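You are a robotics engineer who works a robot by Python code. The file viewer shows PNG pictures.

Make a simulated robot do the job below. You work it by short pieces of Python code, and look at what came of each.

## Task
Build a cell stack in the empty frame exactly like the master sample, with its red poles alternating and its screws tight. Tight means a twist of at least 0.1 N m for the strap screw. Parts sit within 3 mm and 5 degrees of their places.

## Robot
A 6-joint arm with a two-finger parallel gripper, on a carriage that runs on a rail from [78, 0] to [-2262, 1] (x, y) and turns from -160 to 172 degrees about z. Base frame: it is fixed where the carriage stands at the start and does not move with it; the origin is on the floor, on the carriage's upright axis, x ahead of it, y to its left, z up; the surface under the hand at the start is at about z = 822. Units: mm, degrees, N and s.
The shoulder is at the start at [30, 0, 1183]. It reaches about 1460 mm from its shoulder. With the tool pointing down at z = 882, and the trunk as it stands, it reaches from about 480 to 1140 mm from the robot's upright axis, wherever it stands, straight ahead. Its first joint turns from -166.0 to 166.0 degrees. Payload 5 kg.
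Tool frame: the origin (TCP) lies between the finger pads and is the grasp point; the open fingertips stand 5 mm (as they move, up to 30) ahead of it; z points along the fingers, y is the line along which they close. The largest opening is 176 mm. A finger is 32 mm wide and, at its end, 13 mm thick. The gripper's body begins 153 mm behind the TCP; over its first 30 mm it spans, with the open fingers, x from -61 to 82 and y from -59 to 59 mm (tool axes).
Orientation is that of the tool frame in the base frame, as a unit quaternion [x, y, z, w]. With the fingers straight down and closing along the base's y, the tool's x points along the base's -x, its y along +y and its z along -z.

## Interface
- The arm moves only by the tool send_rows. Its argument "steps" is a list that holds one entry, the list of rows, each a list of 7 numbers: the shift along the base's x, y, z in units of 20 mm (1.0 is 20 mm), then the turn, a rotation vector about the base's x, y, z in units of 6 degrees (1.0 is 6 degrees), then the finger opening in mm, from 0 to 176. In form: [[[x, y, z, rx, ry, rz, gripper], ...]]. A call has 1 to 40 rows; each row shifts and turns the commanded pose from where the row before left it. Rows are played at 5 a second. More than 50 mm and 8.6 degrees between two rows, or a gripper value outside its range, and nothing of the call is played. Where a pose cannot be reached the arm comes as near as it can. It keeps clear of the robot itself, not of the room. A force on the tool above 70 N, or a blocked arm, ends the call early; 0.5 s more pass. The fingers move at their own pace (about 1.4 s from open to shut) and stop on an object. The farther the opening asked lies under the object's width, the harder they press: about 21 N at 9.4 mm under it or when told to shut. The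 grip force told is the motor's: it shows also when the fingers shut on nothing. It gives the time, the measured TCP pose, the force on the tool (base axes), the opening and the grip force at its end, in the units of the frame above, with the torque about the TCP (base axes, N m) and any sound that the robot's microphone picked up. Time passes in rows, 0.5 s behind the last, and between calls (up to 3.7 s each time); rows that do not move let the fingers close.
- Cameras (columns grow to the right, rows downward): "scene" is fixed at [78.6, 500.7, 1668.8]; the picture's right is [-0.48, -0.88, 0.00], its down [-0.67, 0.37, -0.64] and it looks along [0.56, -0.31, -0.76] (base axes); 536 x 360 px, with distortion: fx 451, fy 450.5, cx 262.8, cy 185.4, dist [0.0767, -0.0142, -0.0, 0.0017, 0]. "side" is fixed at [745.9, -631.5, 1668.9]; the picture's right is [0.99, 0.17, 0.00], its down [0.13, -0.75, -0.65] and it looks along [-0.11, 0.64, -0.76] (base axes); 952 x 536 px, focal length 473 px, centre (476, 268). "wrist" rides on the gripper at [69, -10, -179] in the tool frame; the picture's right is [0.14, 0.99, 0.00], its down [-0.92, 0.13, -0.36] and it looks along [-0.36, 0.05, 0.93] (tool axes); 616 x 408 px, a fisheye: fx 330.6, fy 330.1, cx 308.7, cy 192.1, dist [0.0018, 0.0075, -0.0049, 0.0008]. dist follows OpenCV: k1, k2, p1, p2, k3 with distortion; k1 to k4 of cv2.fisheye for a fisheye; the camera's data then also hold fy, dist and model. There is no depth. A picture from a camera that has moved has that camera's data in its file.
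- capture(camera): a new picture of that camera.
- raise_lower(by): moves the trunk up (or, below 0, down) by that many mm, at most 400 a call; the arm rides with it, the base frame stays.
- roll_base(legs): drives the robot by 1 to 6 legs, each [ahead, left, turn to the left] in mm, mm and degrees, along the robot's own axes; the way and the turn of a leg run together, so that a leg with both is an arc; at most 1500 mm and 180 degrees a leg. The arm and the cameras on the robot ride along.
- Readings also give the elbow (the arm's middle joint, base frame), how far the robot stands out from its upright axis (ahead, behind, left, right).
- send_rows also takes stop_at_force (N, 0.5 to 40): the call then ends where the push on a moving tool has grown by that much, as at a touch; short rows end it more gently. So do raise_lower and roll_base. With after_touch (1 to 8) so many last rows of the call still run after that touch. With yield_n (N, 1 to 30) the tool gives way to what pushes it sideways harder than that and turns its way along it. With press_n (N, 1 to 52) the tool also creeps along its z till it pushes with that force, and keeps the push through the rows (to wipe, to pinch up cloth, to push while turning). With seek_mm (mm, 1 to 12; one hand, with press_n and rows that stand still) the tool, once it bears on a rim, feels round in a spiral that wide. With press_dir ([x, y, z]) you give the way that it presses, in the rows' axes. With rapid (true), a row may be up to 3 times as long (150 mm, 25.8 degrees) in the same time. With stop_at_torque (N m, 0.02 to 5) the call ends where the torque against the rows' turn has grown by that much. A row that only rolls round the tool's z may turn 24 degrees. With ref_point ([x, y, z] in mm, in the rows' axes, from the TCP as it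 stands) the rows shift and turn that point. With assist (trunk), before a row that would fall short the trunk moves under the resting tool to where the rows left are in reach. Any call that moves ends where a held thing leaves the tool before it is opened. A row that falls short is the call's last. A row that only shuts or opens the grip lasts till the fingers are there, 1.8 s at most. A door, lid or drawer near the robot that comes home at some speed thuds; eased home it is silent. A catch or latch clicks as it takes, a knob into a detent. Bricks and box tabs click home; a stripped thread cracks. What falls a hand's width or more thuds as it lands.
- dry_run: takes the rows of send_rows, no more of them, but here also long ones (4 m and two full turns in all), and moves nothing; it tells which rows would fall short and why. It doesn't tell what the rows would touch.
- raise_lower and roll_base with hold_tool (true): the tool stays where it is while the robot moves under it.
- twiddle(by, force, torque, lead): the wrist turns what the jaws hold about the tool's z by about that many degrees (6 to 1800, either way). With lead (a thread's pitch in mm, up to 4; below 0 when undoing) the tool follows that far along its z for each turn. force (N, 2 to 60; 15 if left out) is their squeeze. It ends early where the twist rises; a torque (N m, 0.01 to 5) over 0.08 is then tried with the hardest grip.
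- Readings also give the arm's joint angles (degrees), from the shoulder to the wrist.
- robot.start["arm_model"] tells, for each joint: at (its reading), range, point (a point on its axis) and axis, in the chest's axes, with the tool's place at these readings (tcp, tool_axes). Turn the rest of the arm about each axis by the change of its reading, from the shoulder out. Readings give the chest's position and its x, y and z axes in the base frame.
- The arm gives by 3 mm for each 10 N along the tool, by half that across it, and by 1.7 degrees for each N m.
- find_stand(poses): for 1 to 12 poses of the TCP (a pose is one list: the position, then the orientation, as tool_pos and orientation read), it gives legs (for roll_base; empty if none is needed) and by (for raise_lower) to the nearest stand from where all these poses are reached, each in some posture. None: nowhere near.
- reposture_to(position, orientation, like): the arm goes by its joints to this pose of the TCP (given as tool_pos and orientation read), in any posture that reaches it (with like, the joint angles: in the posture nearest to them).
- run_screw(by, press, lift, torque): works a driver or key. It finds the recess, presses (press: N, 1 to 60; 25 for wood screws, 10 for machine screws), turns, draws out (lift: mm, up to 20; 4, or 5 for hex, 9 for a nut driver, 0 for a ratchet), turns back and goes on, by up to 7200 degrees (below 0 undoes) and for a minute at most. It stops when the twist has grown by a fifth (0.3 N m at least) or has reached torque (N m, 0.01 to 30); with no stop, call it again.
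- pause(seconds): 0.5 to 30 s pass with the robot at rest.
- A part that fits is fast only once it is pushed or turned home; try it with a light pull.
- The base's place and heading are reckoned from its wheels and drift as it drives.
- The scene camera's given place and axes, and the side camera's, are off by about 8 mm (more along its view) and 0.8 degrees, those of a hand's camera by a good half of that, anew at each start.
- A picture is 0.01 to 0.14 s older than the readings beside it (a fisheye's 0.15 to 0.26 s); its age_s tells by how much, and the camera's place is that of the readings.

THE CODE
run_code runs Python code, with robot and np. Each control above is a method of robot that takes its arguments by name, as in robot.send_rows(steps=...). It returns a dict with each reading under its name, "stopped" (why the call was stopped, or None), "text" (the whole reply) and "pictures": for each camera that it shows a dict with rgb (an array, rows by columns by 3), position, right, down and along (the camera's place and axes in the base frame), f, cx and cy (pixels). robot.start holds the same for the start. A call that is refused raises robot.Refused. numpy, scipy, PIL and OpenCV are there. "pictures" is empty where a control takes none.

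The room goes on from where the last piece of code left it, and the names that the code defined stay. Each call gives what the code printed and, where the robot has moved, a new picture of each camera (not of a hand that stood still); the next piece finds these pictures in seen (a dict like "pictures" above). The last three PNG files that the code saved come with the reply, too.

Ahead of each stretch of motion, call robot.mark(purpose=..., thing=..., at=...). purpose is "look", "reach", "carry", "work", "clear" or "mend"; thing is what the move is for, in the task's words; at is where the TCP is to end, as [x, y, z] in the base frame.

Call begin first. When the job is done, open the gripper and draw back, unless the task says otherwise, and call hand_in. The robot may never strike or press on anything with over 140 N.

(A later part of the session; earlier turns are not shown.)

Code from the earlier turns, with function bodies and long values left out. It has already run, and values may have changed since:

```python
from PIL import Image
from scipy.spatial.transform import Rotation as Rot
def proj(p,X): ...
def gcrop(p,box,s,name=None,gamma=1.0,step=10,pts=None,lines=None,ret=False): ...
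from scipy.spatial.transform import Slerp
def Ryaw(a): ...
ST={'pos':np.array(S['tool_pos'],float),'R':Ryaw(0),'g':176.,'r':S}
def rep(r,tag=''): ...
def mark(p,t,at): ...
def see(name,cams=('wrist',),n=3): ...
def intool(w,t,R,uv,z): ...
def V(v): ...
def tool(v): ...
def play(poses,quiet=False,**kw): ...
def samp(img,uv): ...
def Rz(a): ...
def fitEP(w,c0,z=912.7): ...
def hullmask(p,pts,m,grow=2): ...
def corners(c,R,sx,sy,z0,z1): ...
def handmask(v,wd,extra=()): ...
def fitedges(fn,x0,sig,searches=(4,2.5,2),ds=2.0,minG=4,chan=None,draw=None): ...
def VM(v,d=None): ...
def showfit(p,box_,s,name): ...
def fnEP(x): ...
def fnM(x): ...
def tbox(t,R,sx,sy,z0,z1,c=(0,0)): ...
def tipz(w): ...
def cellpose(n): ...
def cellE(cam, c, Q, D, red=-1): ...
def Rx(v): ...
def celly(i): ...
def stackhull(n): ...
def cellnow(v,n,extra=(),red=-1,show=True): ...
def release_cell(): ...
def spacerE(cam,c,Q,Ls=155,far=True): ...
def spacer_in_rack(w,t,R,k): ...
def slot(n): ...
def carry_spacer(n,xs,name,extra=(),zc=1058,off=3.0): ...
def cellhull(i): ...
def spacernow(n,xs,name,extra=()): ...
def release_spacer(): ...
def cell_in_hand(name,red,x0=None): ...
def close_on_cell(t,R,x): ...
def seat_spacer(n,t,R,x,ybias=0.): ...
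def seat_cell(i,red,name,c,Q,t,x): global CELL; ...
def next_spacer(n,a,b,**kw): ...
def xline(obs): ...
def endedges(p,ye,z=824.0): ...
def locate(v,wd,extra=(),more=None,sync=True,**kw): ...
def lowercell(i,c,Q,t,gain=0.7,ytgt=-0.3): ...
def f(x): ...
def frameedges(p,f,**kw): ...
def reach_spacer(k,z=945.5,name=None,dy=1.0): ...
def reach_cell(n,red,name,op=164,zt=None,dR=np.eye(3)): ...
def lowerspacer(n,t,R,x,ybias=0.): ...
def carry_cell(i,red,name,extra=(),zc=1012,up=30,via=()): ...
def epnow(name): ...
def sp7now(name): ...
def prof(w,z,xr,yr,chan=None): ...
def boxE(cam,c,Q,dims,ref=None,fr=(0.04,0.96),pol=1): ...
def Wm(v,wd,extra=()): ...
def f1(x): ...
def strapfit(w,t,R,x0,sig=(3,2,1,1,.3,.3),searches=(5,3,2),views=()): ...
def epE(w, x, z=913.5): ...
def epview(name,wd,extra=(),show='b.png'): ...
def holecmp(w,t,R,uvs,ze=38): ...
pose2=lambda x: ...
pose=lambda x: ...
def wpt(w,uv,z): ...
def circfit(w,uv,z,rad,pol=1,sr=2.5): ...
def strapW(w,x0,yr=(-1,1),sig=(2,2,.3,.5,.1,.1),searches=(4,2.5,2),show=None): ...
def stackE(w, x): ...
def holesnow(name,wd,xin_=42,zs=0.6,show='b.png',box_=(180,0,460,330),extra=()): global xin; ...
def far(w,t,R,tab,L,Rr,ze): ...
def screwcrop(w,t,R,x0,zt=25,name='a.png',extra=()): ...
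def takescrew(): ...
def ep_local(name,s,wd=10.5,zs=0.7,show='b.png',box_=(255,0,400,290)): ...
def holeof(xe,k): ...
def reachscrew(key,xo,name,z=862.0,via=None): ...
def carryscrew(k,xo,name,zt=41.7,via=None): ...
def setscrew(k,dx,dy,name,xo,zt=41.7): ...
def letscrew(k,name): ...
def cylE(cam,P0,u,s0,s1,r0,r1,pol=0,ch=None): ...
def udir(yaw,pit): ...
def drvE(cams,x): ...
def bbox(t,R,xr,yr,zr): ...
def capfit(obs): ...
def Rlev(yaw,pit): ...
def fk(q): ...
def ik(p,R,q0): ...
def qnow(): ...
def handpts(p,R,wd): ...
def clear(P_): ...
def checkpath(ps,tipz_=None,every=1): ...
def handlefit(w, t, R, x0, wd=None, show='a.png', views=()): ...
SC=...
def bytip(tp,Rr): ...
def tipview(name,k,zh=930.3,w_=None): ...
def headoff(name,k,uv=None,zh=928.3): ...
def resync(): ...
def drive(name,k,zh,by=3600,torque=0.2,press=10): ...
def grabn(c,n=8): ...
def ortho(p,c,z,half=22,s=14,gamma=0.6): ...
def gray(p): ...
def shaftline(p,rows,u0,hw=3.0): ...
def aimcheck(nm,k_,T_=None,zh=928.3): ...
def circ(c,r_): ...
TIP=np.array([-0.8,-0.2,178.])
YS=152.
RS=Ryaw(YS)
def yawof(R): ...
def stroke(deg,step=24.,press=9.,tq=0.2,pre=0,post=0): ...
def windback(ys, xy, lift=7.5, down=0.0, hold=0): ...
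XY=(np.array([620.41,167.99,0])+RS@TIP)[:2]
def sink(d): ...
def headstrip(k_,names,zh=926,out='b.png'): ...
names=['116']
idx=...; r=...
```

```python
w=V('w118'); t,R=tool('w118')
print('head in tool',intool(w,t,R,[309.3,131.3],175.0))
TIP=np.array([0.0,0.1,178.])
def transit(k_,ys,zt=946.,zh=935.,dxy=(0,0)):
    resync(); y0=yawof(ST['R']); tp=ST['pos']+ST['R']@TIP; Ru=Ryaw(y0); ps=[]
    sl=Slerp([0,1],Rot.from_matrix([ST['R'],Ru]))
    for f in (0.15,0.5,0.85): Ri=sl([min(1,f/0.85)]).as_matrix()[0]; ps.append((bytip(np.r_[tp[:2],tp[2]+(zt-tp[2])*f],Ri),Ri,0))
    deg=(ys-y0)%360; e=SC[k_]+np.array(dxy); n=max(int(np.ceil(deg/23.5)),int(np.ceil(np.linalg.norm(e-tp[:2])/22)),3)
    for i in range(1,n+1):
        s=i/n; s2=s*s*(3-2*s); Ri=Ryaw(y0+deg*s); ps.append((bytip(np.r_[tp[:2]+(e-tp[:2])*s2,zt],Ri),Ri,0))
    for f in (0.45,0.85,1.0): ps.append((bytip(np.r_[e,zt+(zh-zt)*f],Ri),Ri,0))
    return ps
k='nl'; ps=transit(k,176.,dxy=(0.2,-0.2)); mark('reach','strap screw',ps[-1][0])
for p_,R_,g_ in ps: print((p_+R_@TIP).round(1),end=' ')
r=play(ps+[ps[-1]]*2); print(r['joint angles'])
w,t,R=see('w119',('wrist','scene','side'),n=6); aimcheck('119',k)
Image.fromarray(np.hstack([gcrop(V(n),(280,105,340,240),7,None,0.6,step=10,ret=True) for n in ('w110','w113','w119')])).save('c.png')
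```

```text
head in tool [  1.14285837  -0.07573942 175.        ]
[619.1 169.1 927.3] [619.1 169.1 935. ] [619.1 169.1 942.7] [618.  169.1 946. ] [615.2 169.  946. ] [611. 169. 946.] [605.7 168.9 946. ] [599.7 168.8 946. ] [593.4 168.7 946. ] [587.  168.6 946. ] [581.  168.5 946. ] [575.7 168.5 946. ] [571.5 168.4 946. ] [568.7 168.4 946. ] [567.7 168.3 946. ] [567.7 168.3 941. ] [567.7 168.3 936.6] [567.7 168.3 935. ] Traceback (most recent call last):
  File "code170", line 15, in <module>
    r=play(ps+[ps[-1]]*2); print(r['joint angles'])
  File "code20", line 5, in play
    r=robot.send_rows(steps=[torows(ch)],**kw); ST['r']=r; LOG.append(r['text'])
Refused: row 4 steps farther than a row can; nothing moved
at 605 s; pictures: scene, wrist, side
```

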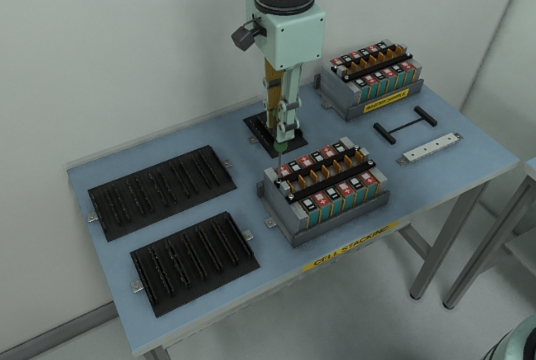

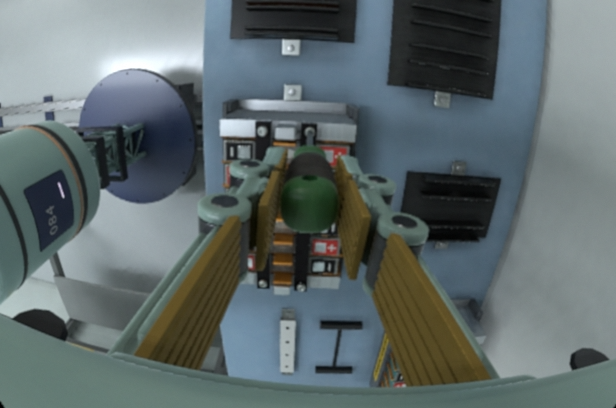

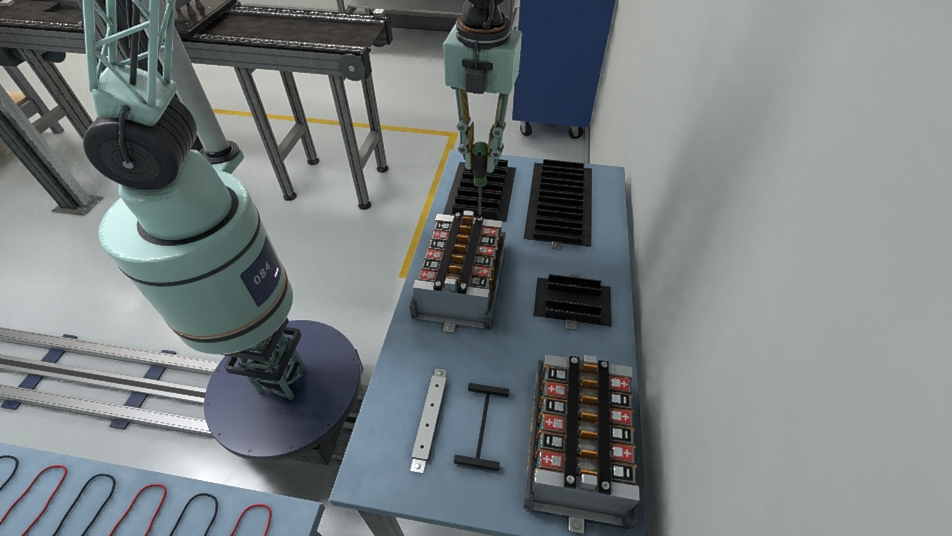

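```python
TIP=np.array([0.3,0.0,178.])
k='nl'; ps=transit(k,176.,dxy=(0.2,-0.2)); mark('reach','strap screw',ps[-1][0])
r=play(ps+[ps[-1]]*3,rapid=True); print(r['joint angles'])
w,t,R=see('w119',('wrist','scene','side'),n=6); aimcheck('119',k)
Image.fromarray(np.hstack([gcrop(V(n),(280,105,340,240),7,None,0.6,step=10,ret=True) for n in ('w110','w113','w119')])).save('c.png')
```

```text
t 610.0 pos [ 568.6  169.4 1111.9] err [ 1.2  1.  -1.1] rerr [0.12 0.11 0.1 ] F [-0.7, 0.1, -0.7] T [0.01, 0.0, 0.02] w 33.0 gf 18.6 stop None {}
[-17.3, 17.7, 0.0, 124.4, 0.2, 38.0, -158.9]
w119 tool [ 567.15  168.34 1113.3 ] cmd [ 567.4   168.36 1113.  ] d [-0.26 -0.02  0.3 ] rerr [0.27 0.1  0.13]
side n 9 res -0.7 sd 0.05 foot u 456.53 screw px [457.34 214.25]
scene n 2 res -0.9 sd 0.1 foot u 289.49 screw px [290.55 195.86]
tip [567.12 169.15 935.3 ]
at 610 s; pictures: scene, wrist, side, a.png, c.png
```

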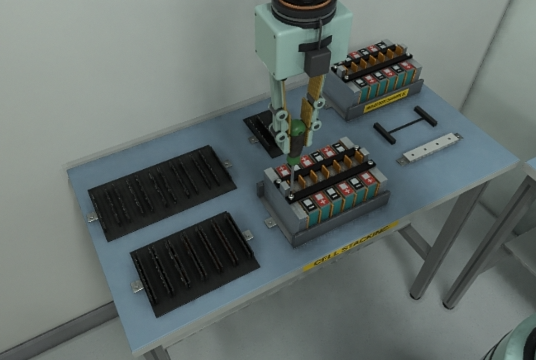

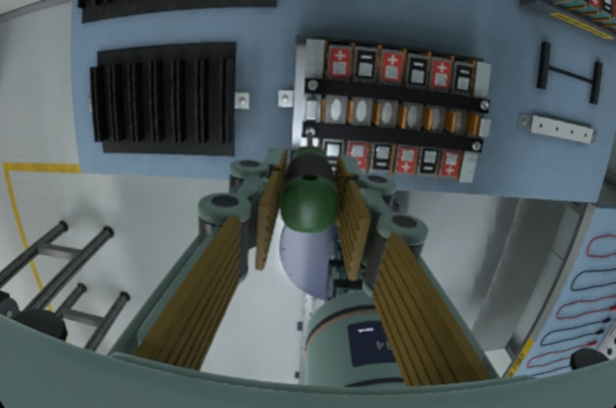

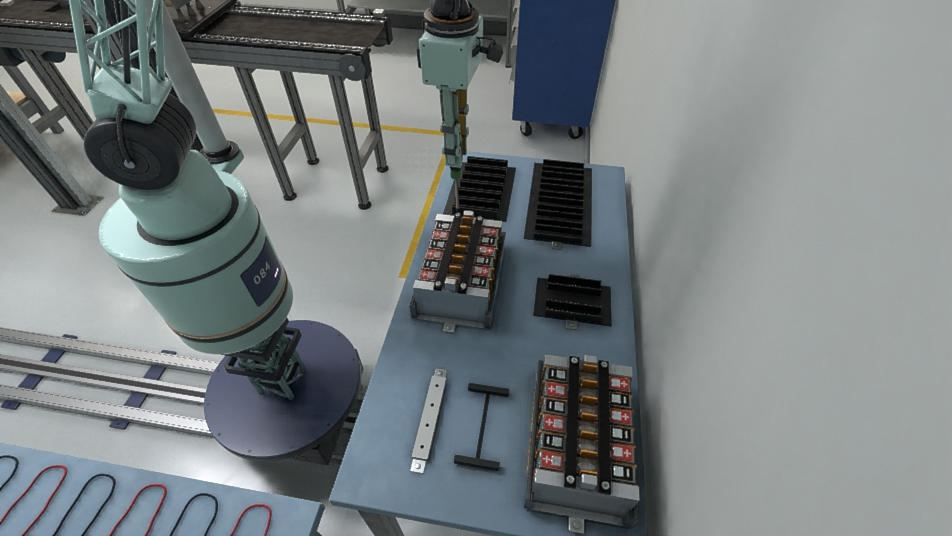

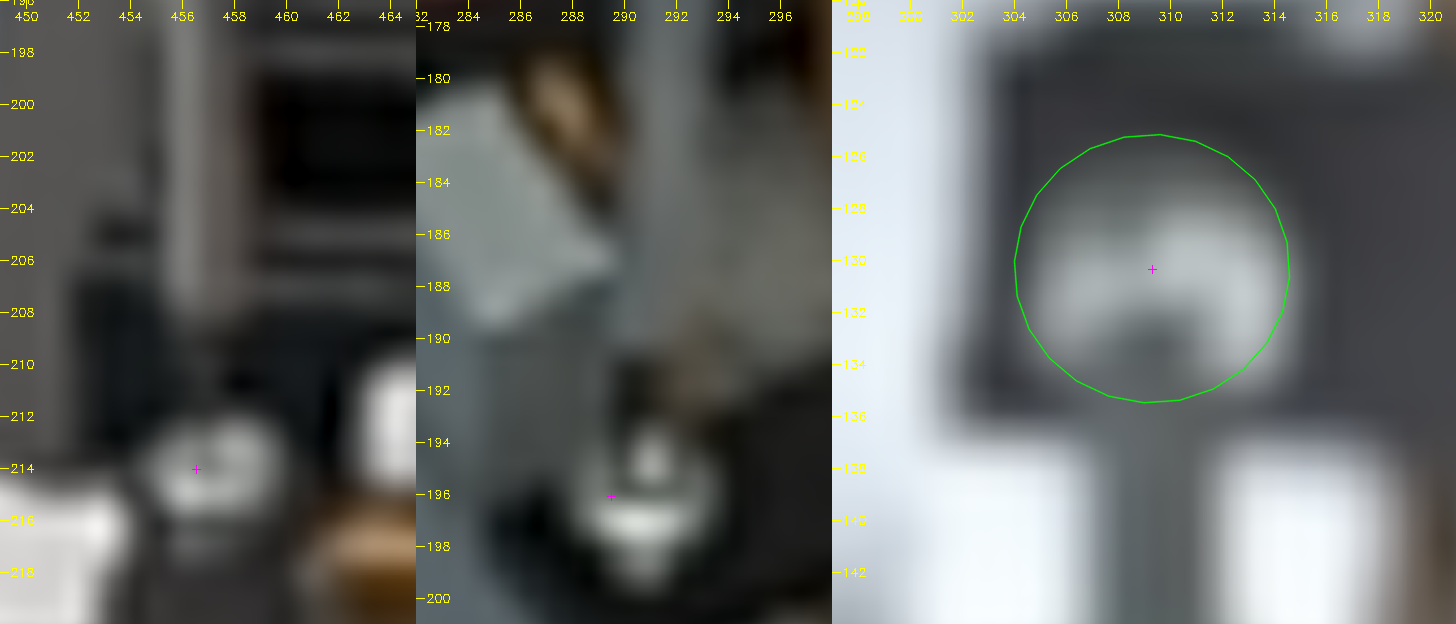

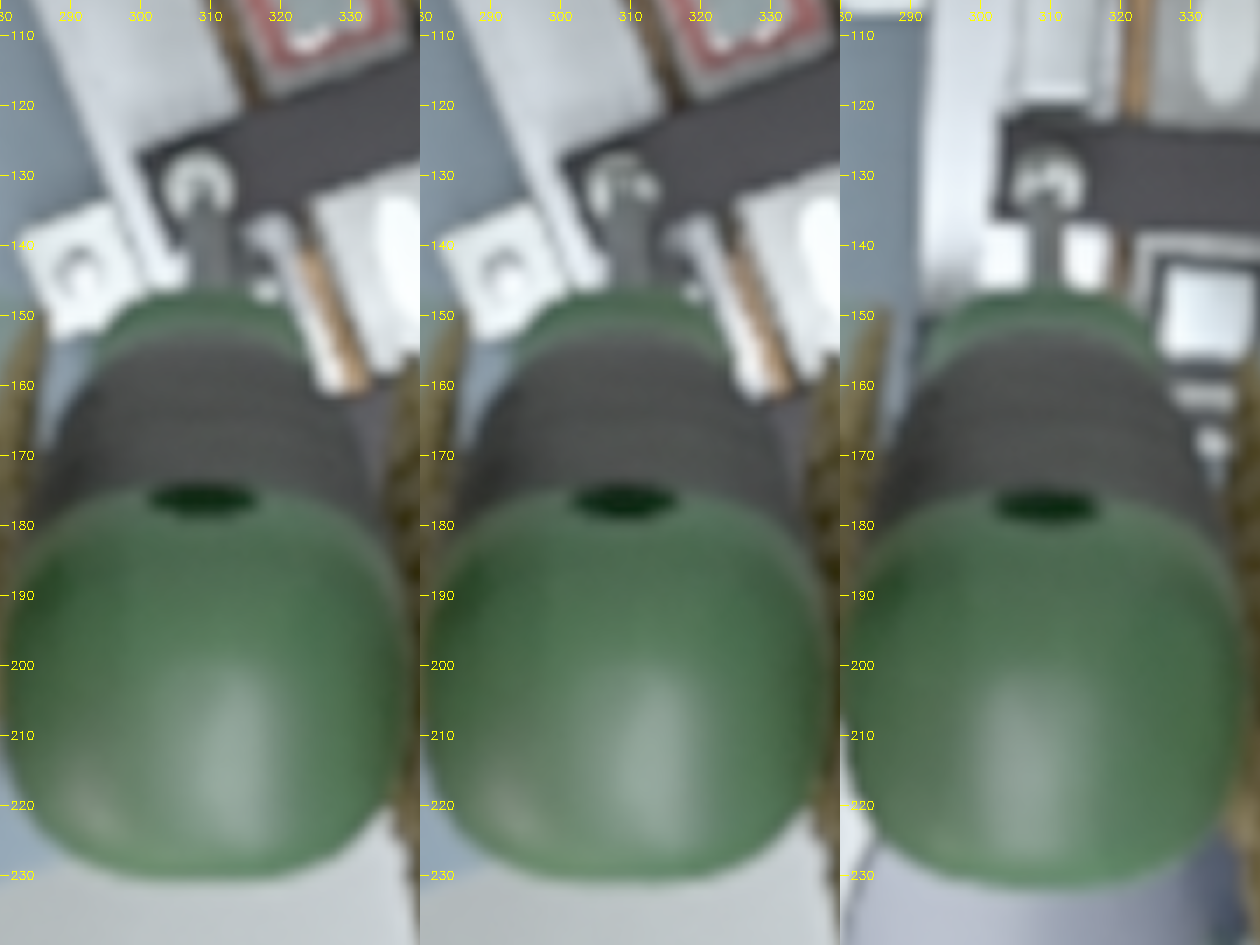

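```python
mark('work','strap screw',ST['pos']-[0,0,12])
def setin(dx,dy,n=11):
    p0=ST['pos'].copy(); Rr=ST['R']
    r=play([(p0+[dx*min(1,i/2),dy*min(1,i/2),-1.0*i],Rr,0) for i in range(1,n+1)],stop_at_force=3.5); return r
r=setin(-0.3,-0.3); XY=(ST['pos']+ST['R']@TIP)[:2].copy(); print(XY)
names=[]; idx=120
see('w%d'%idx,('wrist','scene','side'),n=3); names.append(str(idx)); idx+=1
if r['stopped'] and 1102.5<r['tool_pos'][2]<1108.5:
    r=stroke(318,18,9,0.2,pre=1)
    see('w%d'%idx,('wrist','scene','side'),n=3); names.append(str(idx)); idx+=1
aimcheck(names[-1],k,zh=927.5); headstrip(k,['119']+names)
Image.fromarray(np.hstack([gcrop(V('w'+n),(280,105,340,240),5,None,0.6,step=10,ret=True) for n in ['119']+names])).save('c.png')
```

```text
t 612.4 pos [ 566.8  168.2 1104.8] err [-0.3  0.1 -1. ] rerr [0.23 0.11 0.1 ] F [-0.3, -0.2, 0.8] T [0.12, -0.01, -0.02] w 33.0 gf 19.0 stop stopped in row 9: the force on the tool changed by as much as was asked; the commanded pose now lies on the row's line, as far along as the tool got {}
[567.40160383 168.03815655]
w120 tool [ 567.75  168.02 1106.86] cmd [ 567.1   168.06 1105.8 ] d [ 0.65 -0.04  1.06] rerr [0.31 0.07 0.09]
t 618.3 pos [ 566.8  168.6 1104.8] yaw -141.5 j6 158.9 F [-0.2, 0.6, 7.5] T [0.04, 0.05, -0.01] lean [-0.22 -0.08] stop None {}
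w121 tool [ 567.47  168.04 1104.6 ] cmd [ 567.17  167.85 1102.75] d [0.3  0.18 1.85] rerr [-0.04  0.2   0.44]
side n 6 res -0.67 sd 0.11 foot u 456.46 screw px [457.35 214.5 ]
scene n 15 res 0.05 sd 0.44 foot u 290.86 screw px [290.53 196.1 ]
tip [567.09 168.1  926.6 ]
at 618 s; pictures: scene, wrist, side, a.png, b.png, c.png
```

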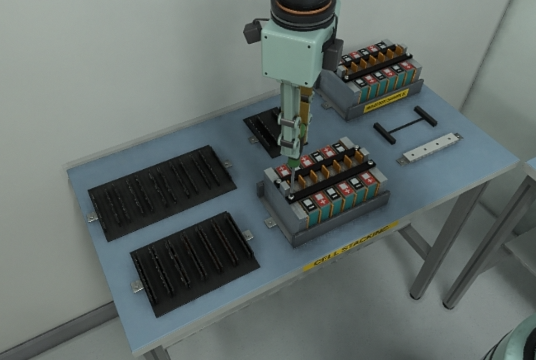

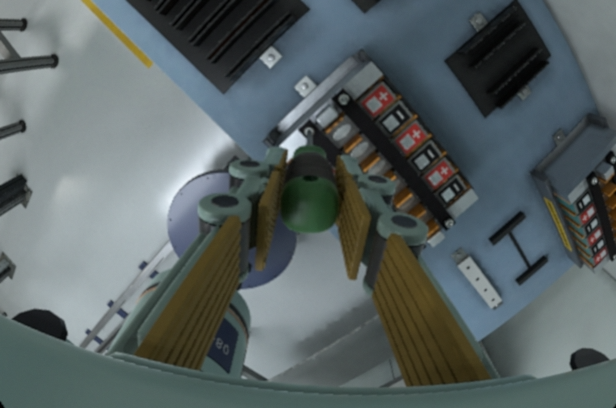

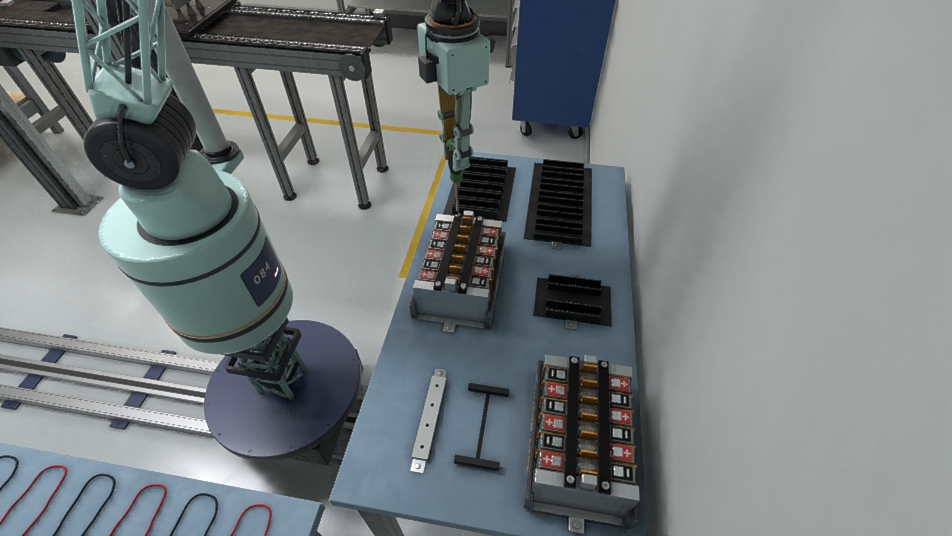

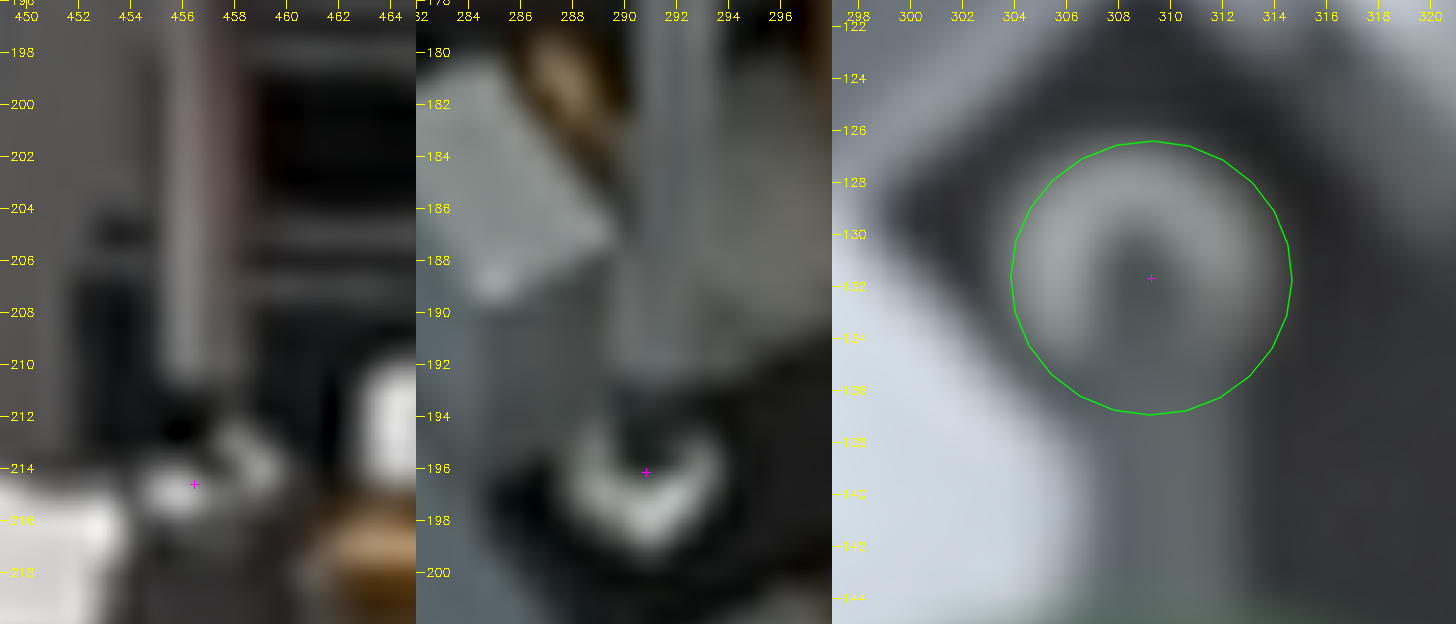

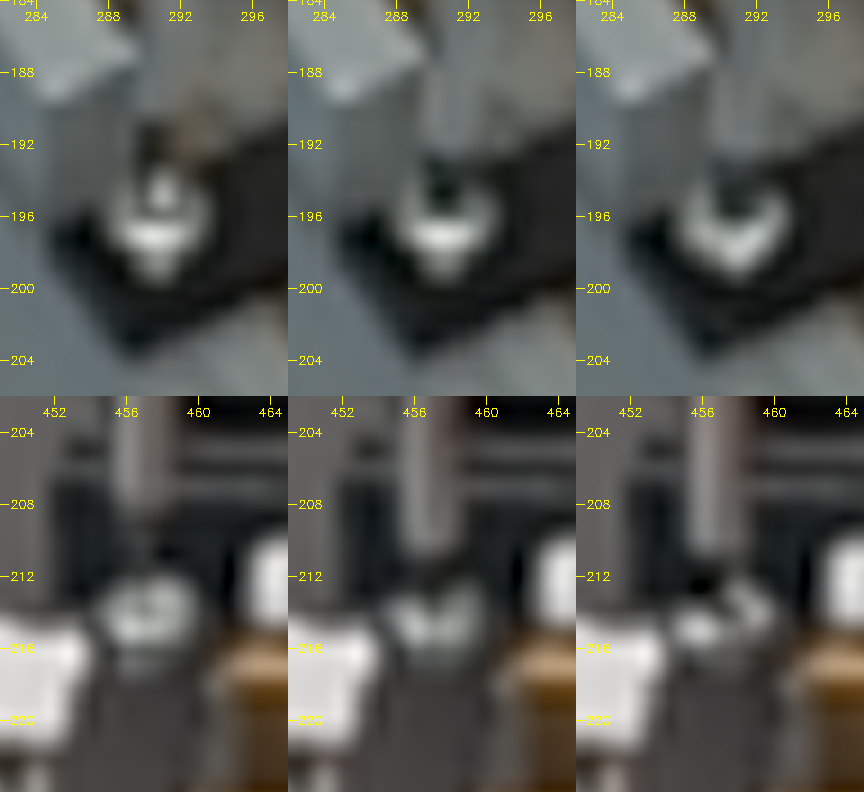

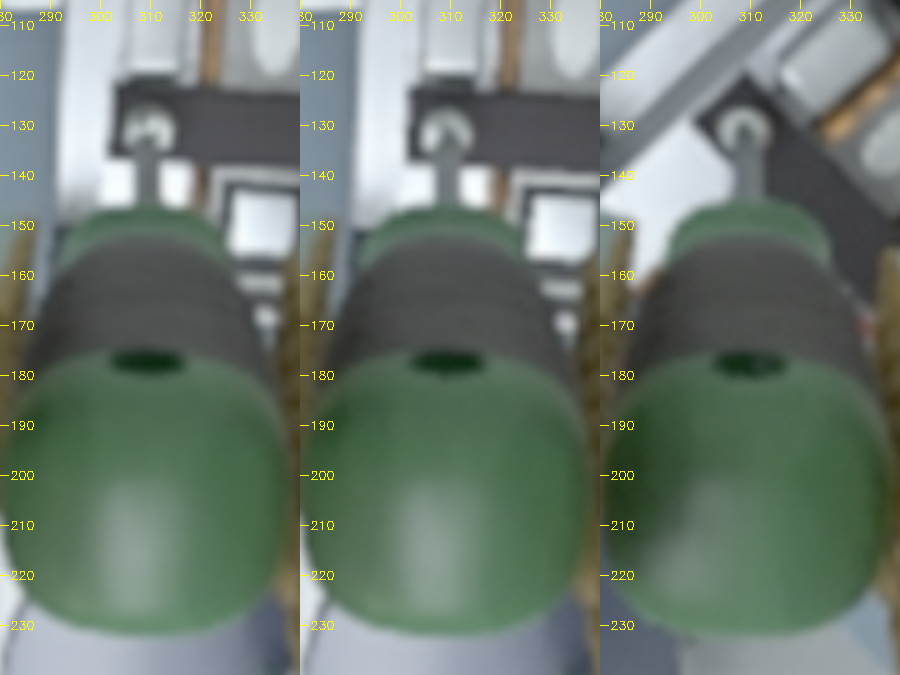

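```python
def rundown(k_,ys,xy,steps,names):
    global idx
    for step in steps:
        r=windback(ys,xy,7.0,5.5)
        if np.hypot(*r['torque'][:2])>0.35 or r['stopped']: print('halt at set-in'); break
        r=stroke(272,step,9,0.2); z=r['tool_pos'][2]
        see('w%d'%idx,('wrist','scene','side'),n=3); names.append(str(idx)); idx+=1
        if r['stopped'] or not(1098<z<1107) or np.hypot(*r['torque'][:2])>0.35: print('halt'); break
    headstrip(k_,names[-6:])
    Image.fromarray(np.hstack([gcrop(V('w'+n),(280,105,340,240),5,None,0.6,step=10,ret=True) for n in names[-6:]])).save('c.png')
    return r
r=rundown(k,130.,XY,(23,23,23,20,12,12),names)
```

```text
t 622.6 pos [ 567.   169.6 1105.2] err [-0.2  1.3  1. ] rerr [-0.1  -0.21 -0.05] F [-0.7, 0.4, 6.9] T [0.12, 0.13, -0.01] w 33.0 gf 18.8 stop None {}
t 627.6 pos [ 567.4  168.1 1102.6] yaw -141.8 j6 159.0 F [-0.4, 0.7, 9.3] T [0.04, 0.19, 0.02] lean [-0.22 -0.07] stop None {}
w122 tool [ 566.26  168.   1103.74] cmd [ 567.17  167.85 1100.01] d [-0.9   0.15  3.73] rerr [0.08 0.14 0.36]
 t 632.1 pos [ 567.2  168.  1103.1] err [-0.  -0.3  1.6] rerr [-0.1   0.05 -0.16] F [-1.0, -0.5, 6.2] T [-0.12, 0.05, 0.0] w 33.0 gf 18.9 stop None {}
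t 637.0 pos [ 568.   167.9 1102.6] yaw -141.7 j6 159.0 F [-1.0, -0.7, 8.4] T [-0.04, 0.18, 0.02] lean [-0.22 -0.08] stop None {}
w123 tool [ 567.72  168.46 1103.19] cmd [ 567.17  167.85 1100.28] d [0.56 0.6  2.91] rerr [0.05 0.39 0.28]
 t 641.6 pos [ 567.7  168.6 1103. ] err [0.5 0.3 1.2] rerr [-0.16  0.2   0.05] F [-1.4, 0.2, 2.6] T [-0.16, 0.1, -0.01] w 33.0 gf 18.4 stop None {}
t 646.5 pos [ 567.9  167.3 1101. ] yaw -141.9 j6 159.4 F [-0.2, -1.6, 8.4] T [-0.13, -0.19, 0.01] lean [ 0.15 -0.07] stop None {}
w124 tool [ 566.82  168.3  1102.51] cmd [ 567.17  167.85 1098.68] d [-0.34  0.45  3.83] rerr [ 0.11 -0.11  0.22]
 t 651.1 pos [ 566.3  170.  1101.5] err [-0.9  1.7  1.3] rerr [ 0.1  -0.05  0.35] F [-0.6, 0.5, 3.3] T [-0.06, -0.03, 0.01] w 32.4 gf 18.6 stop None {}
t 656.1 pos [ 566.5  168.6 1100. ] yaw -141.6 j6 159.2 F [0.3, 0.1, 8.2] T [0.06, 0.06, -0.01] lean [ 0.04 -0.11] stop None {}
w125 tool [ 566.75  168.07 1101.45] cmd [ 567.17  167.85 1097.74] d [-0.42  0.21  3.71] rerr [-0.08  0.09  0.6 ]
 t 660.7 pos [ 566.8  169.  1100.1] err [-0.4  0.7  0.9] rerr [0.05 0.1  0.31] F [1.5, 0.6, 3.2] T [-0.07, 0.08, 0.0] w 32.4 gf 18.8 stop None {}
t 665.6 pos [ 567.   168.3 1099.9] yaw -6.8 j6 24.3 F [0.0, -0.2, 0.8] T [0.06, 0.02, 0.01] lean [ 0.11 -0.01] stop stopped in row 13: the torque grew by the amount asked; the commanded pose is now the measured one {}
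w126 tool [ 567.12  168.4  1102.35] cmd [ 567.7   168.   1099.86] d [-0.58  0.4   2.49] rerr [-0.22 -0.29  0.11]
halt
at 666 s; pictures: scene, wrist, side, b.png, c.png
```

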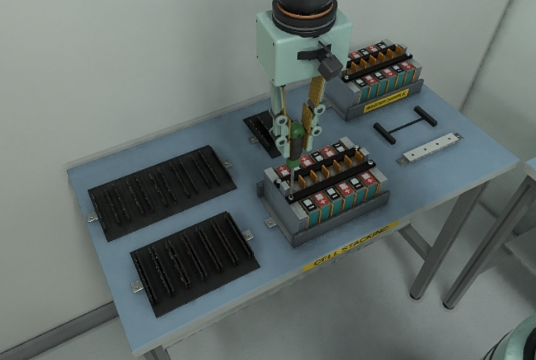

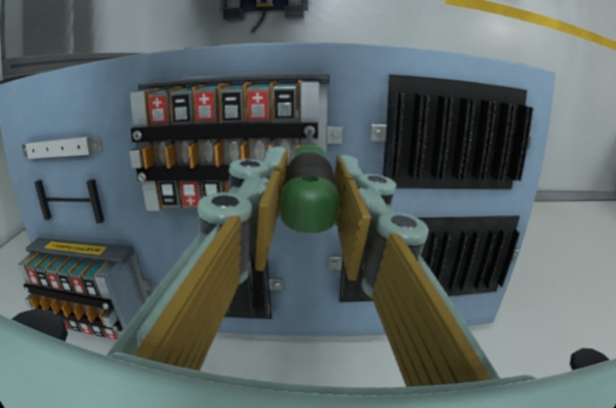

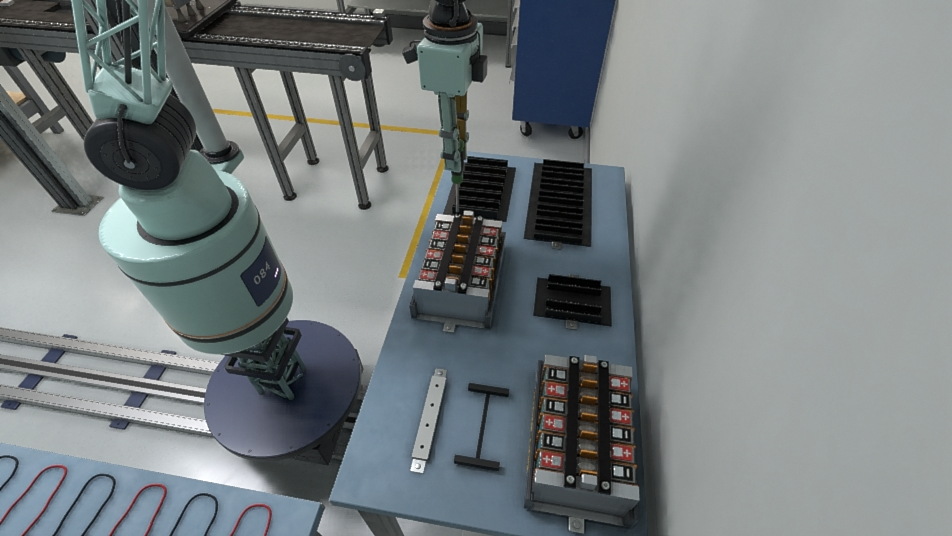

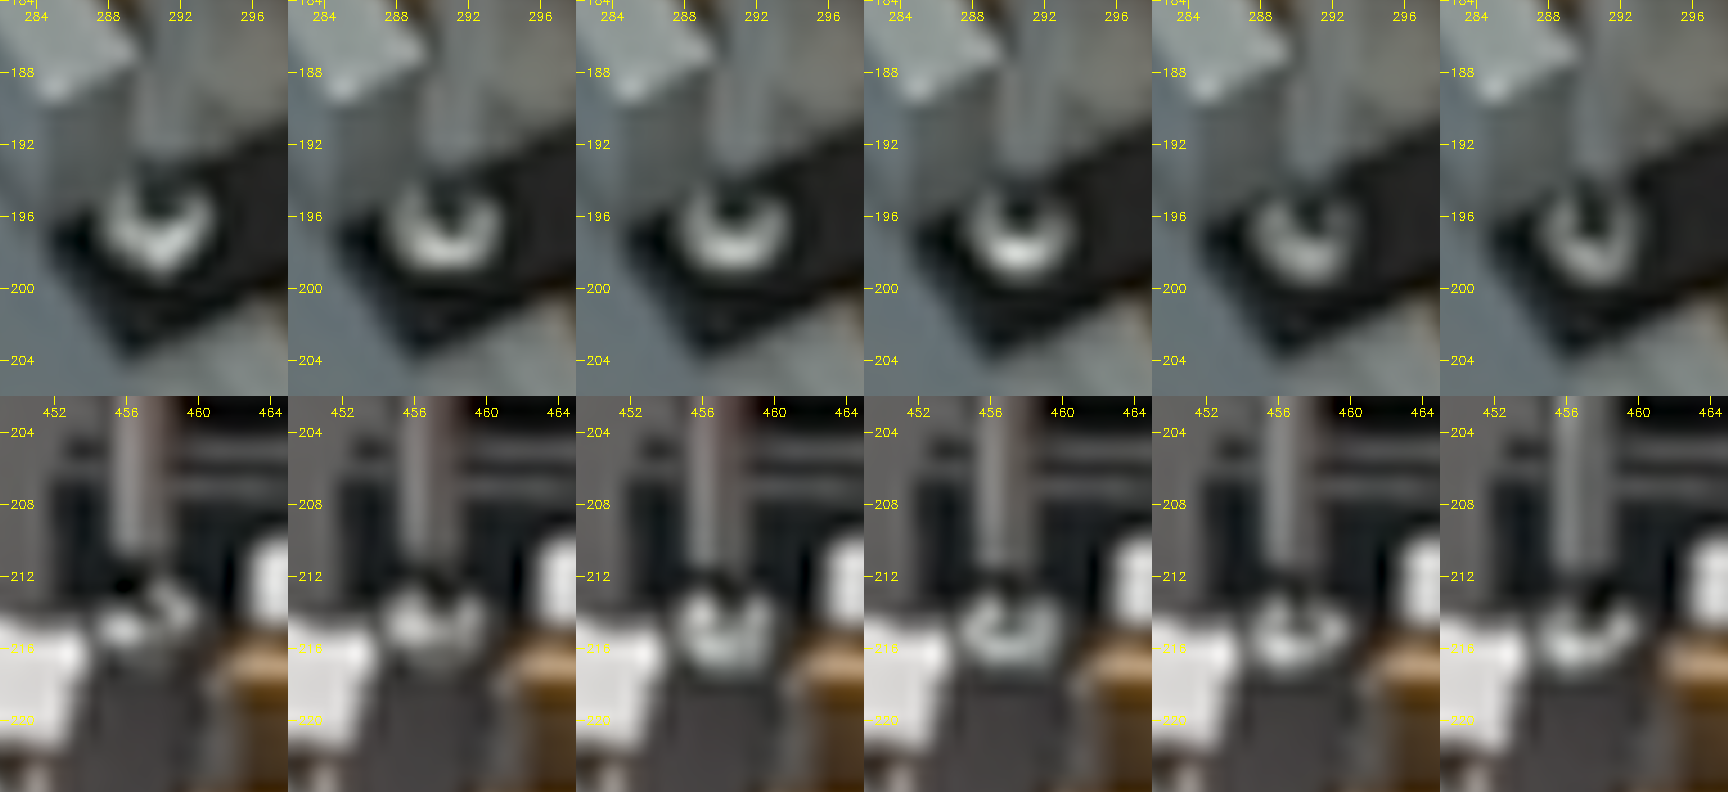

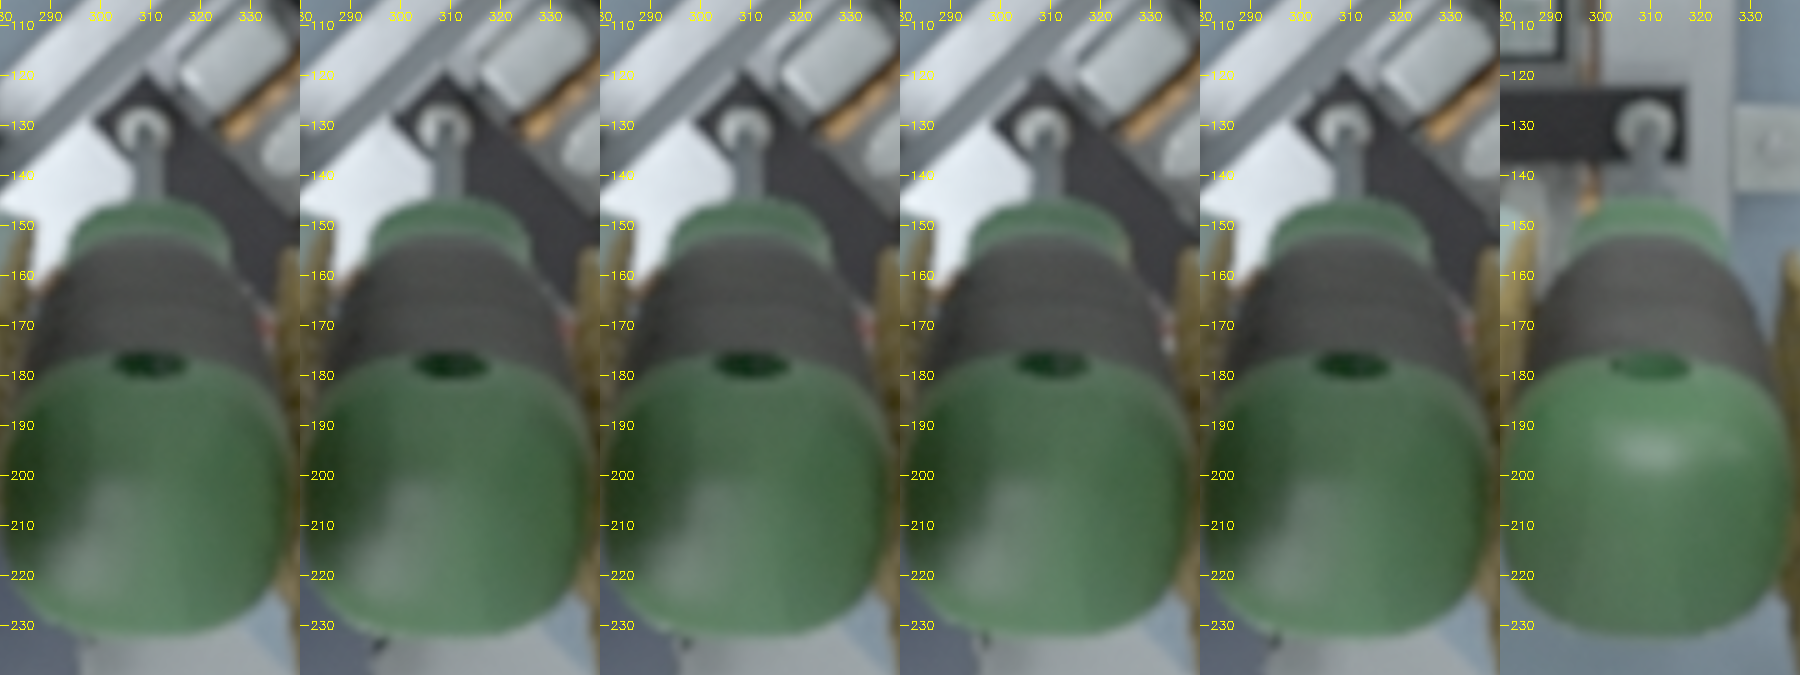

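```python
w=V('w126'); t,R=tool('w126')
print('head in tool',intool(w,t,R,[309.0,130.9],175.5))
TIP=np.array([0.7,-0.1,178.])
k='fr'; ps=transit(k,155.5,zt=951,dxy=(0.0,0.0)); mark('reach','strap screw',ps[-1][0])
for p_,R_,g_ in ps: print((p_+R_@TIP).round(1),end=' ')
r=play(ps+[ps[-1]]*3,rapid=True); print(r['joint angles'])
w,t,R=see('w%d'%idx,('wrist','scene','side'),n=6); aimcheck(str(idx),k); names=[str(idx)]; idx+=1
Image.fromarray(np.hstack([gcrop(V(n),(280,105,340,240),7,None,0.6,step=10,ret=True) for n in ('w119','w120','w'+names[0])])).save('c.png')
```

```text
head in tool [  1.44742145  -0.44185078 175.5       ]
[567.  168.8 926.7] [567.  168.8 936.7] [567.  168.8 946.7] [568.5 163.  951. ] [572.5 147.2 951. ] [578.3 124.  951. ] [585.4  95.9 951. ] [593.1  65.2 951. ] [600.8  34.5 951. ] [607.9   6.4 951. ] [613.8 -16.8 951. ] [617.7 -32.6 951. ] [619.2 -38.4 951. ] [619.2 -38.4 943.8] [619.2 -38.4 937.4] [619.2 -38.4 935. ]  t 669.6 pos [ 618.1  -38.9 1114. ] err [-0.4 -0.7  1. ] rerr [-0.11  0.02 -0.21] F [-0.7, -0.2, -0.4] T [-0.01, 0.04, 0.01] w 32.4 gf 18.4 stop None {}
[3.7, 19.3, 0.0, 121.3, -0.1, 39.5, -159.0]
w127 tool [ 618.31  -39.   1113.47] cmd [ 618.52  -38.16 1113.  ] d [-0.21 -0.84  0.47] rerr [-0.08  0.08 -0.12]
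side n 12 res 0.3 sd 0.12 foot u 462.86 screw px [462.88 285.3 ]
scene n 14 res -0.53 sd 0.16 foot u 356.29 screw px [356.31 146.45]
tip [618.75 -39.44 935.47]
at 670 s; pictures: scene, wrist, side, a.png, c.png
```

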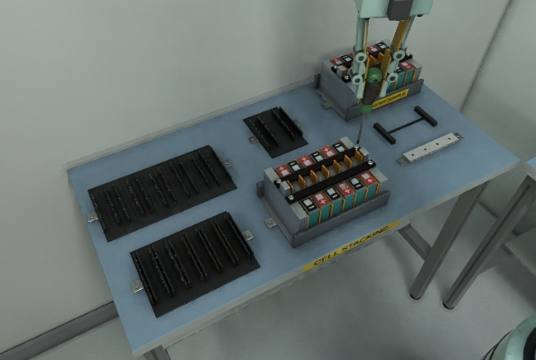

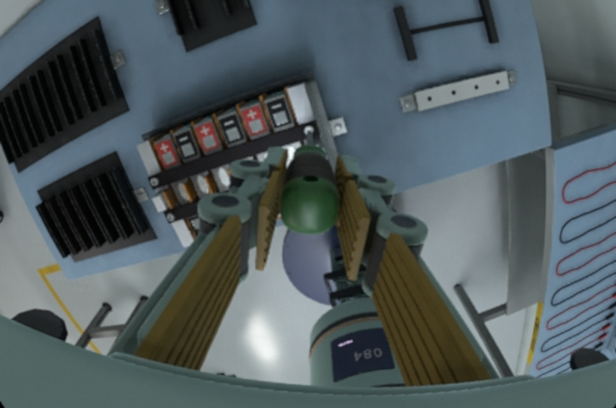

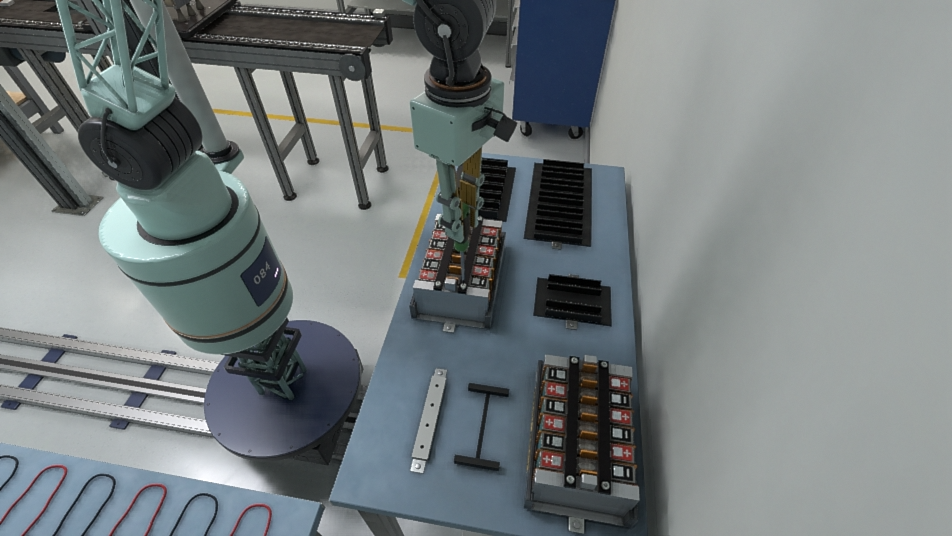

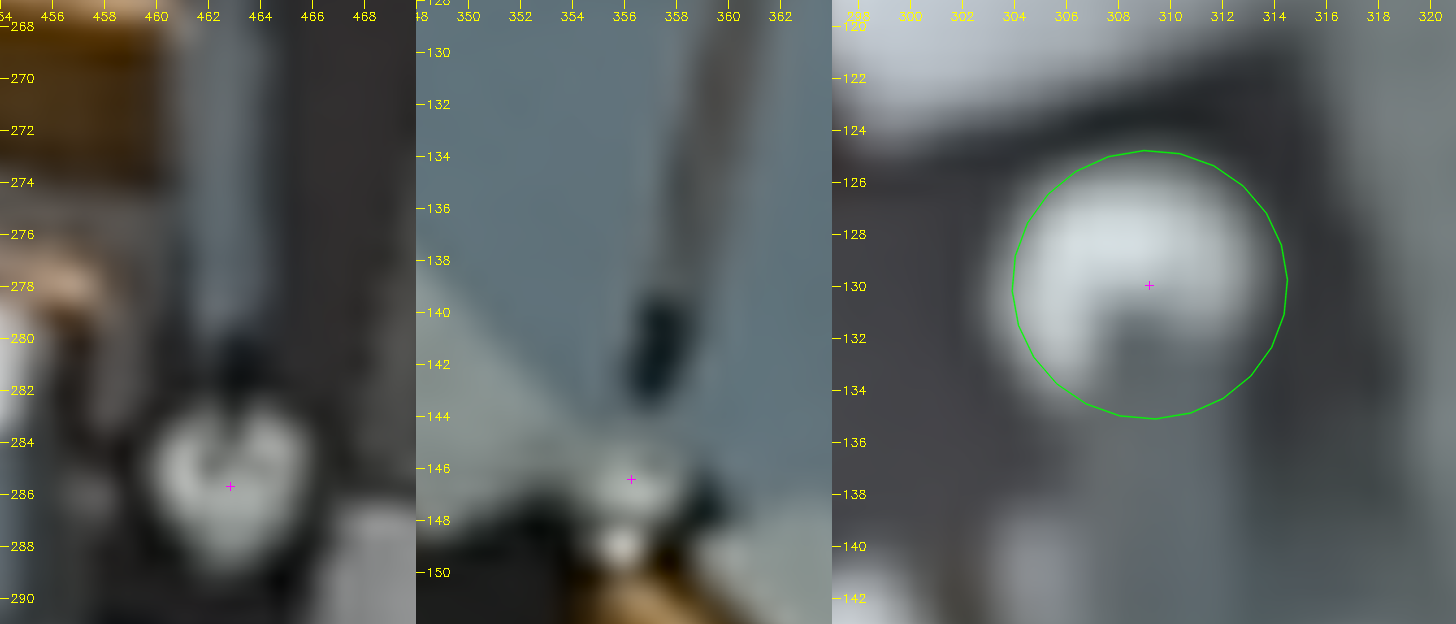

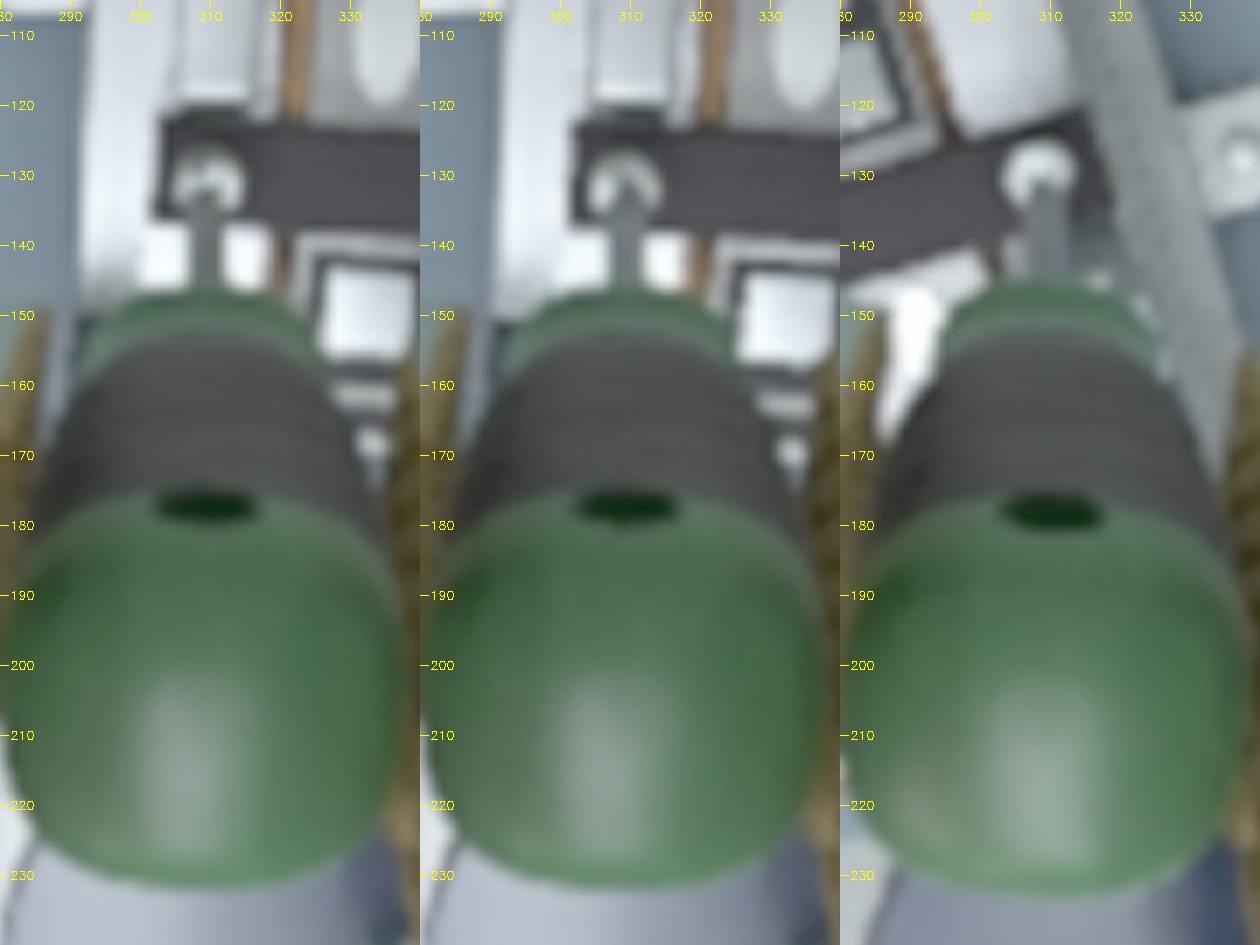

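```python
mark('work','strap screw',ST['pos']-[0,0,12])
r=setin(0.2,0.5); XY=(ST['pos']+ST['R']@TIP)[:2].copy(); print(XY)
see('w%d'%idx,('wrist','scene','side'),n=3); names.append(str(idx)); idx+=1
if r['stopped'] and 1102.5<r['tool_pos'][2]<1108.5:
    r=stroke(318,18,9,0.2,pre=1)
    see('w%d'%idx,('wrist','scene','side'),n=3); names.append(str(idx)); idx+=1
aimcheck(names[-1],k,zh=927.5); headstrip(k,names)
Image.fromarray(np.hstack([gcrop(V('w'+n),(280,105,340,240),5,None,0.6,step=10,ret=True) for n in names])).save('c.png')
```

```text
t 672.3 pos [ 618.2  -37.8 1104.4] err [-0.5 -0.1 -1. ] rerr [-0.11  0.02 -0.21] F [0.5, 0.4, -0.2] T [0.0, -0.04, -0.01] w 32.4 gf 18.3 stop stopped in row 11: the force on the tool changed by as much as was asked; the commanded pose now lies on the row's line, as far along as the tool got {}
[619.40160383 -37.86184345]
w128 tool [ 619.35  -37.32 1105.48] cmd [ 618.72  -37.66 1105.4 ] d [0.63 0.34 0.08] rerr [-0.08  0.   -0.1 ]
t 678.2 pos [ 619.3  -38.3 1104.2] yaw -162.4 j6 159.3 F [-0.8, -0.6, 7.6] T [-0.12, 0.13, 0.0] lean [-0.06 -0.36] stop None {}
w129 tool [ 619.98  -38.72 1103.3 ] cmd [ 618.76  -38.17 1102.12] d [ 1.21 -0.55  1.18] rerr [-0.29  0.13  0.2 ]
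side n 17 res -0.65 sd 0.18 foot u 462.65 screw px [462.89 285.55]
scene n 11 res -0.05 sd 0.32 foot u 356.29 screw px [356.26 146.7 ]
tip [620.21 -39.32 925.3 ]
at 678 s; pictures: scene, wrist, side, a.png, b.png, c.png
```

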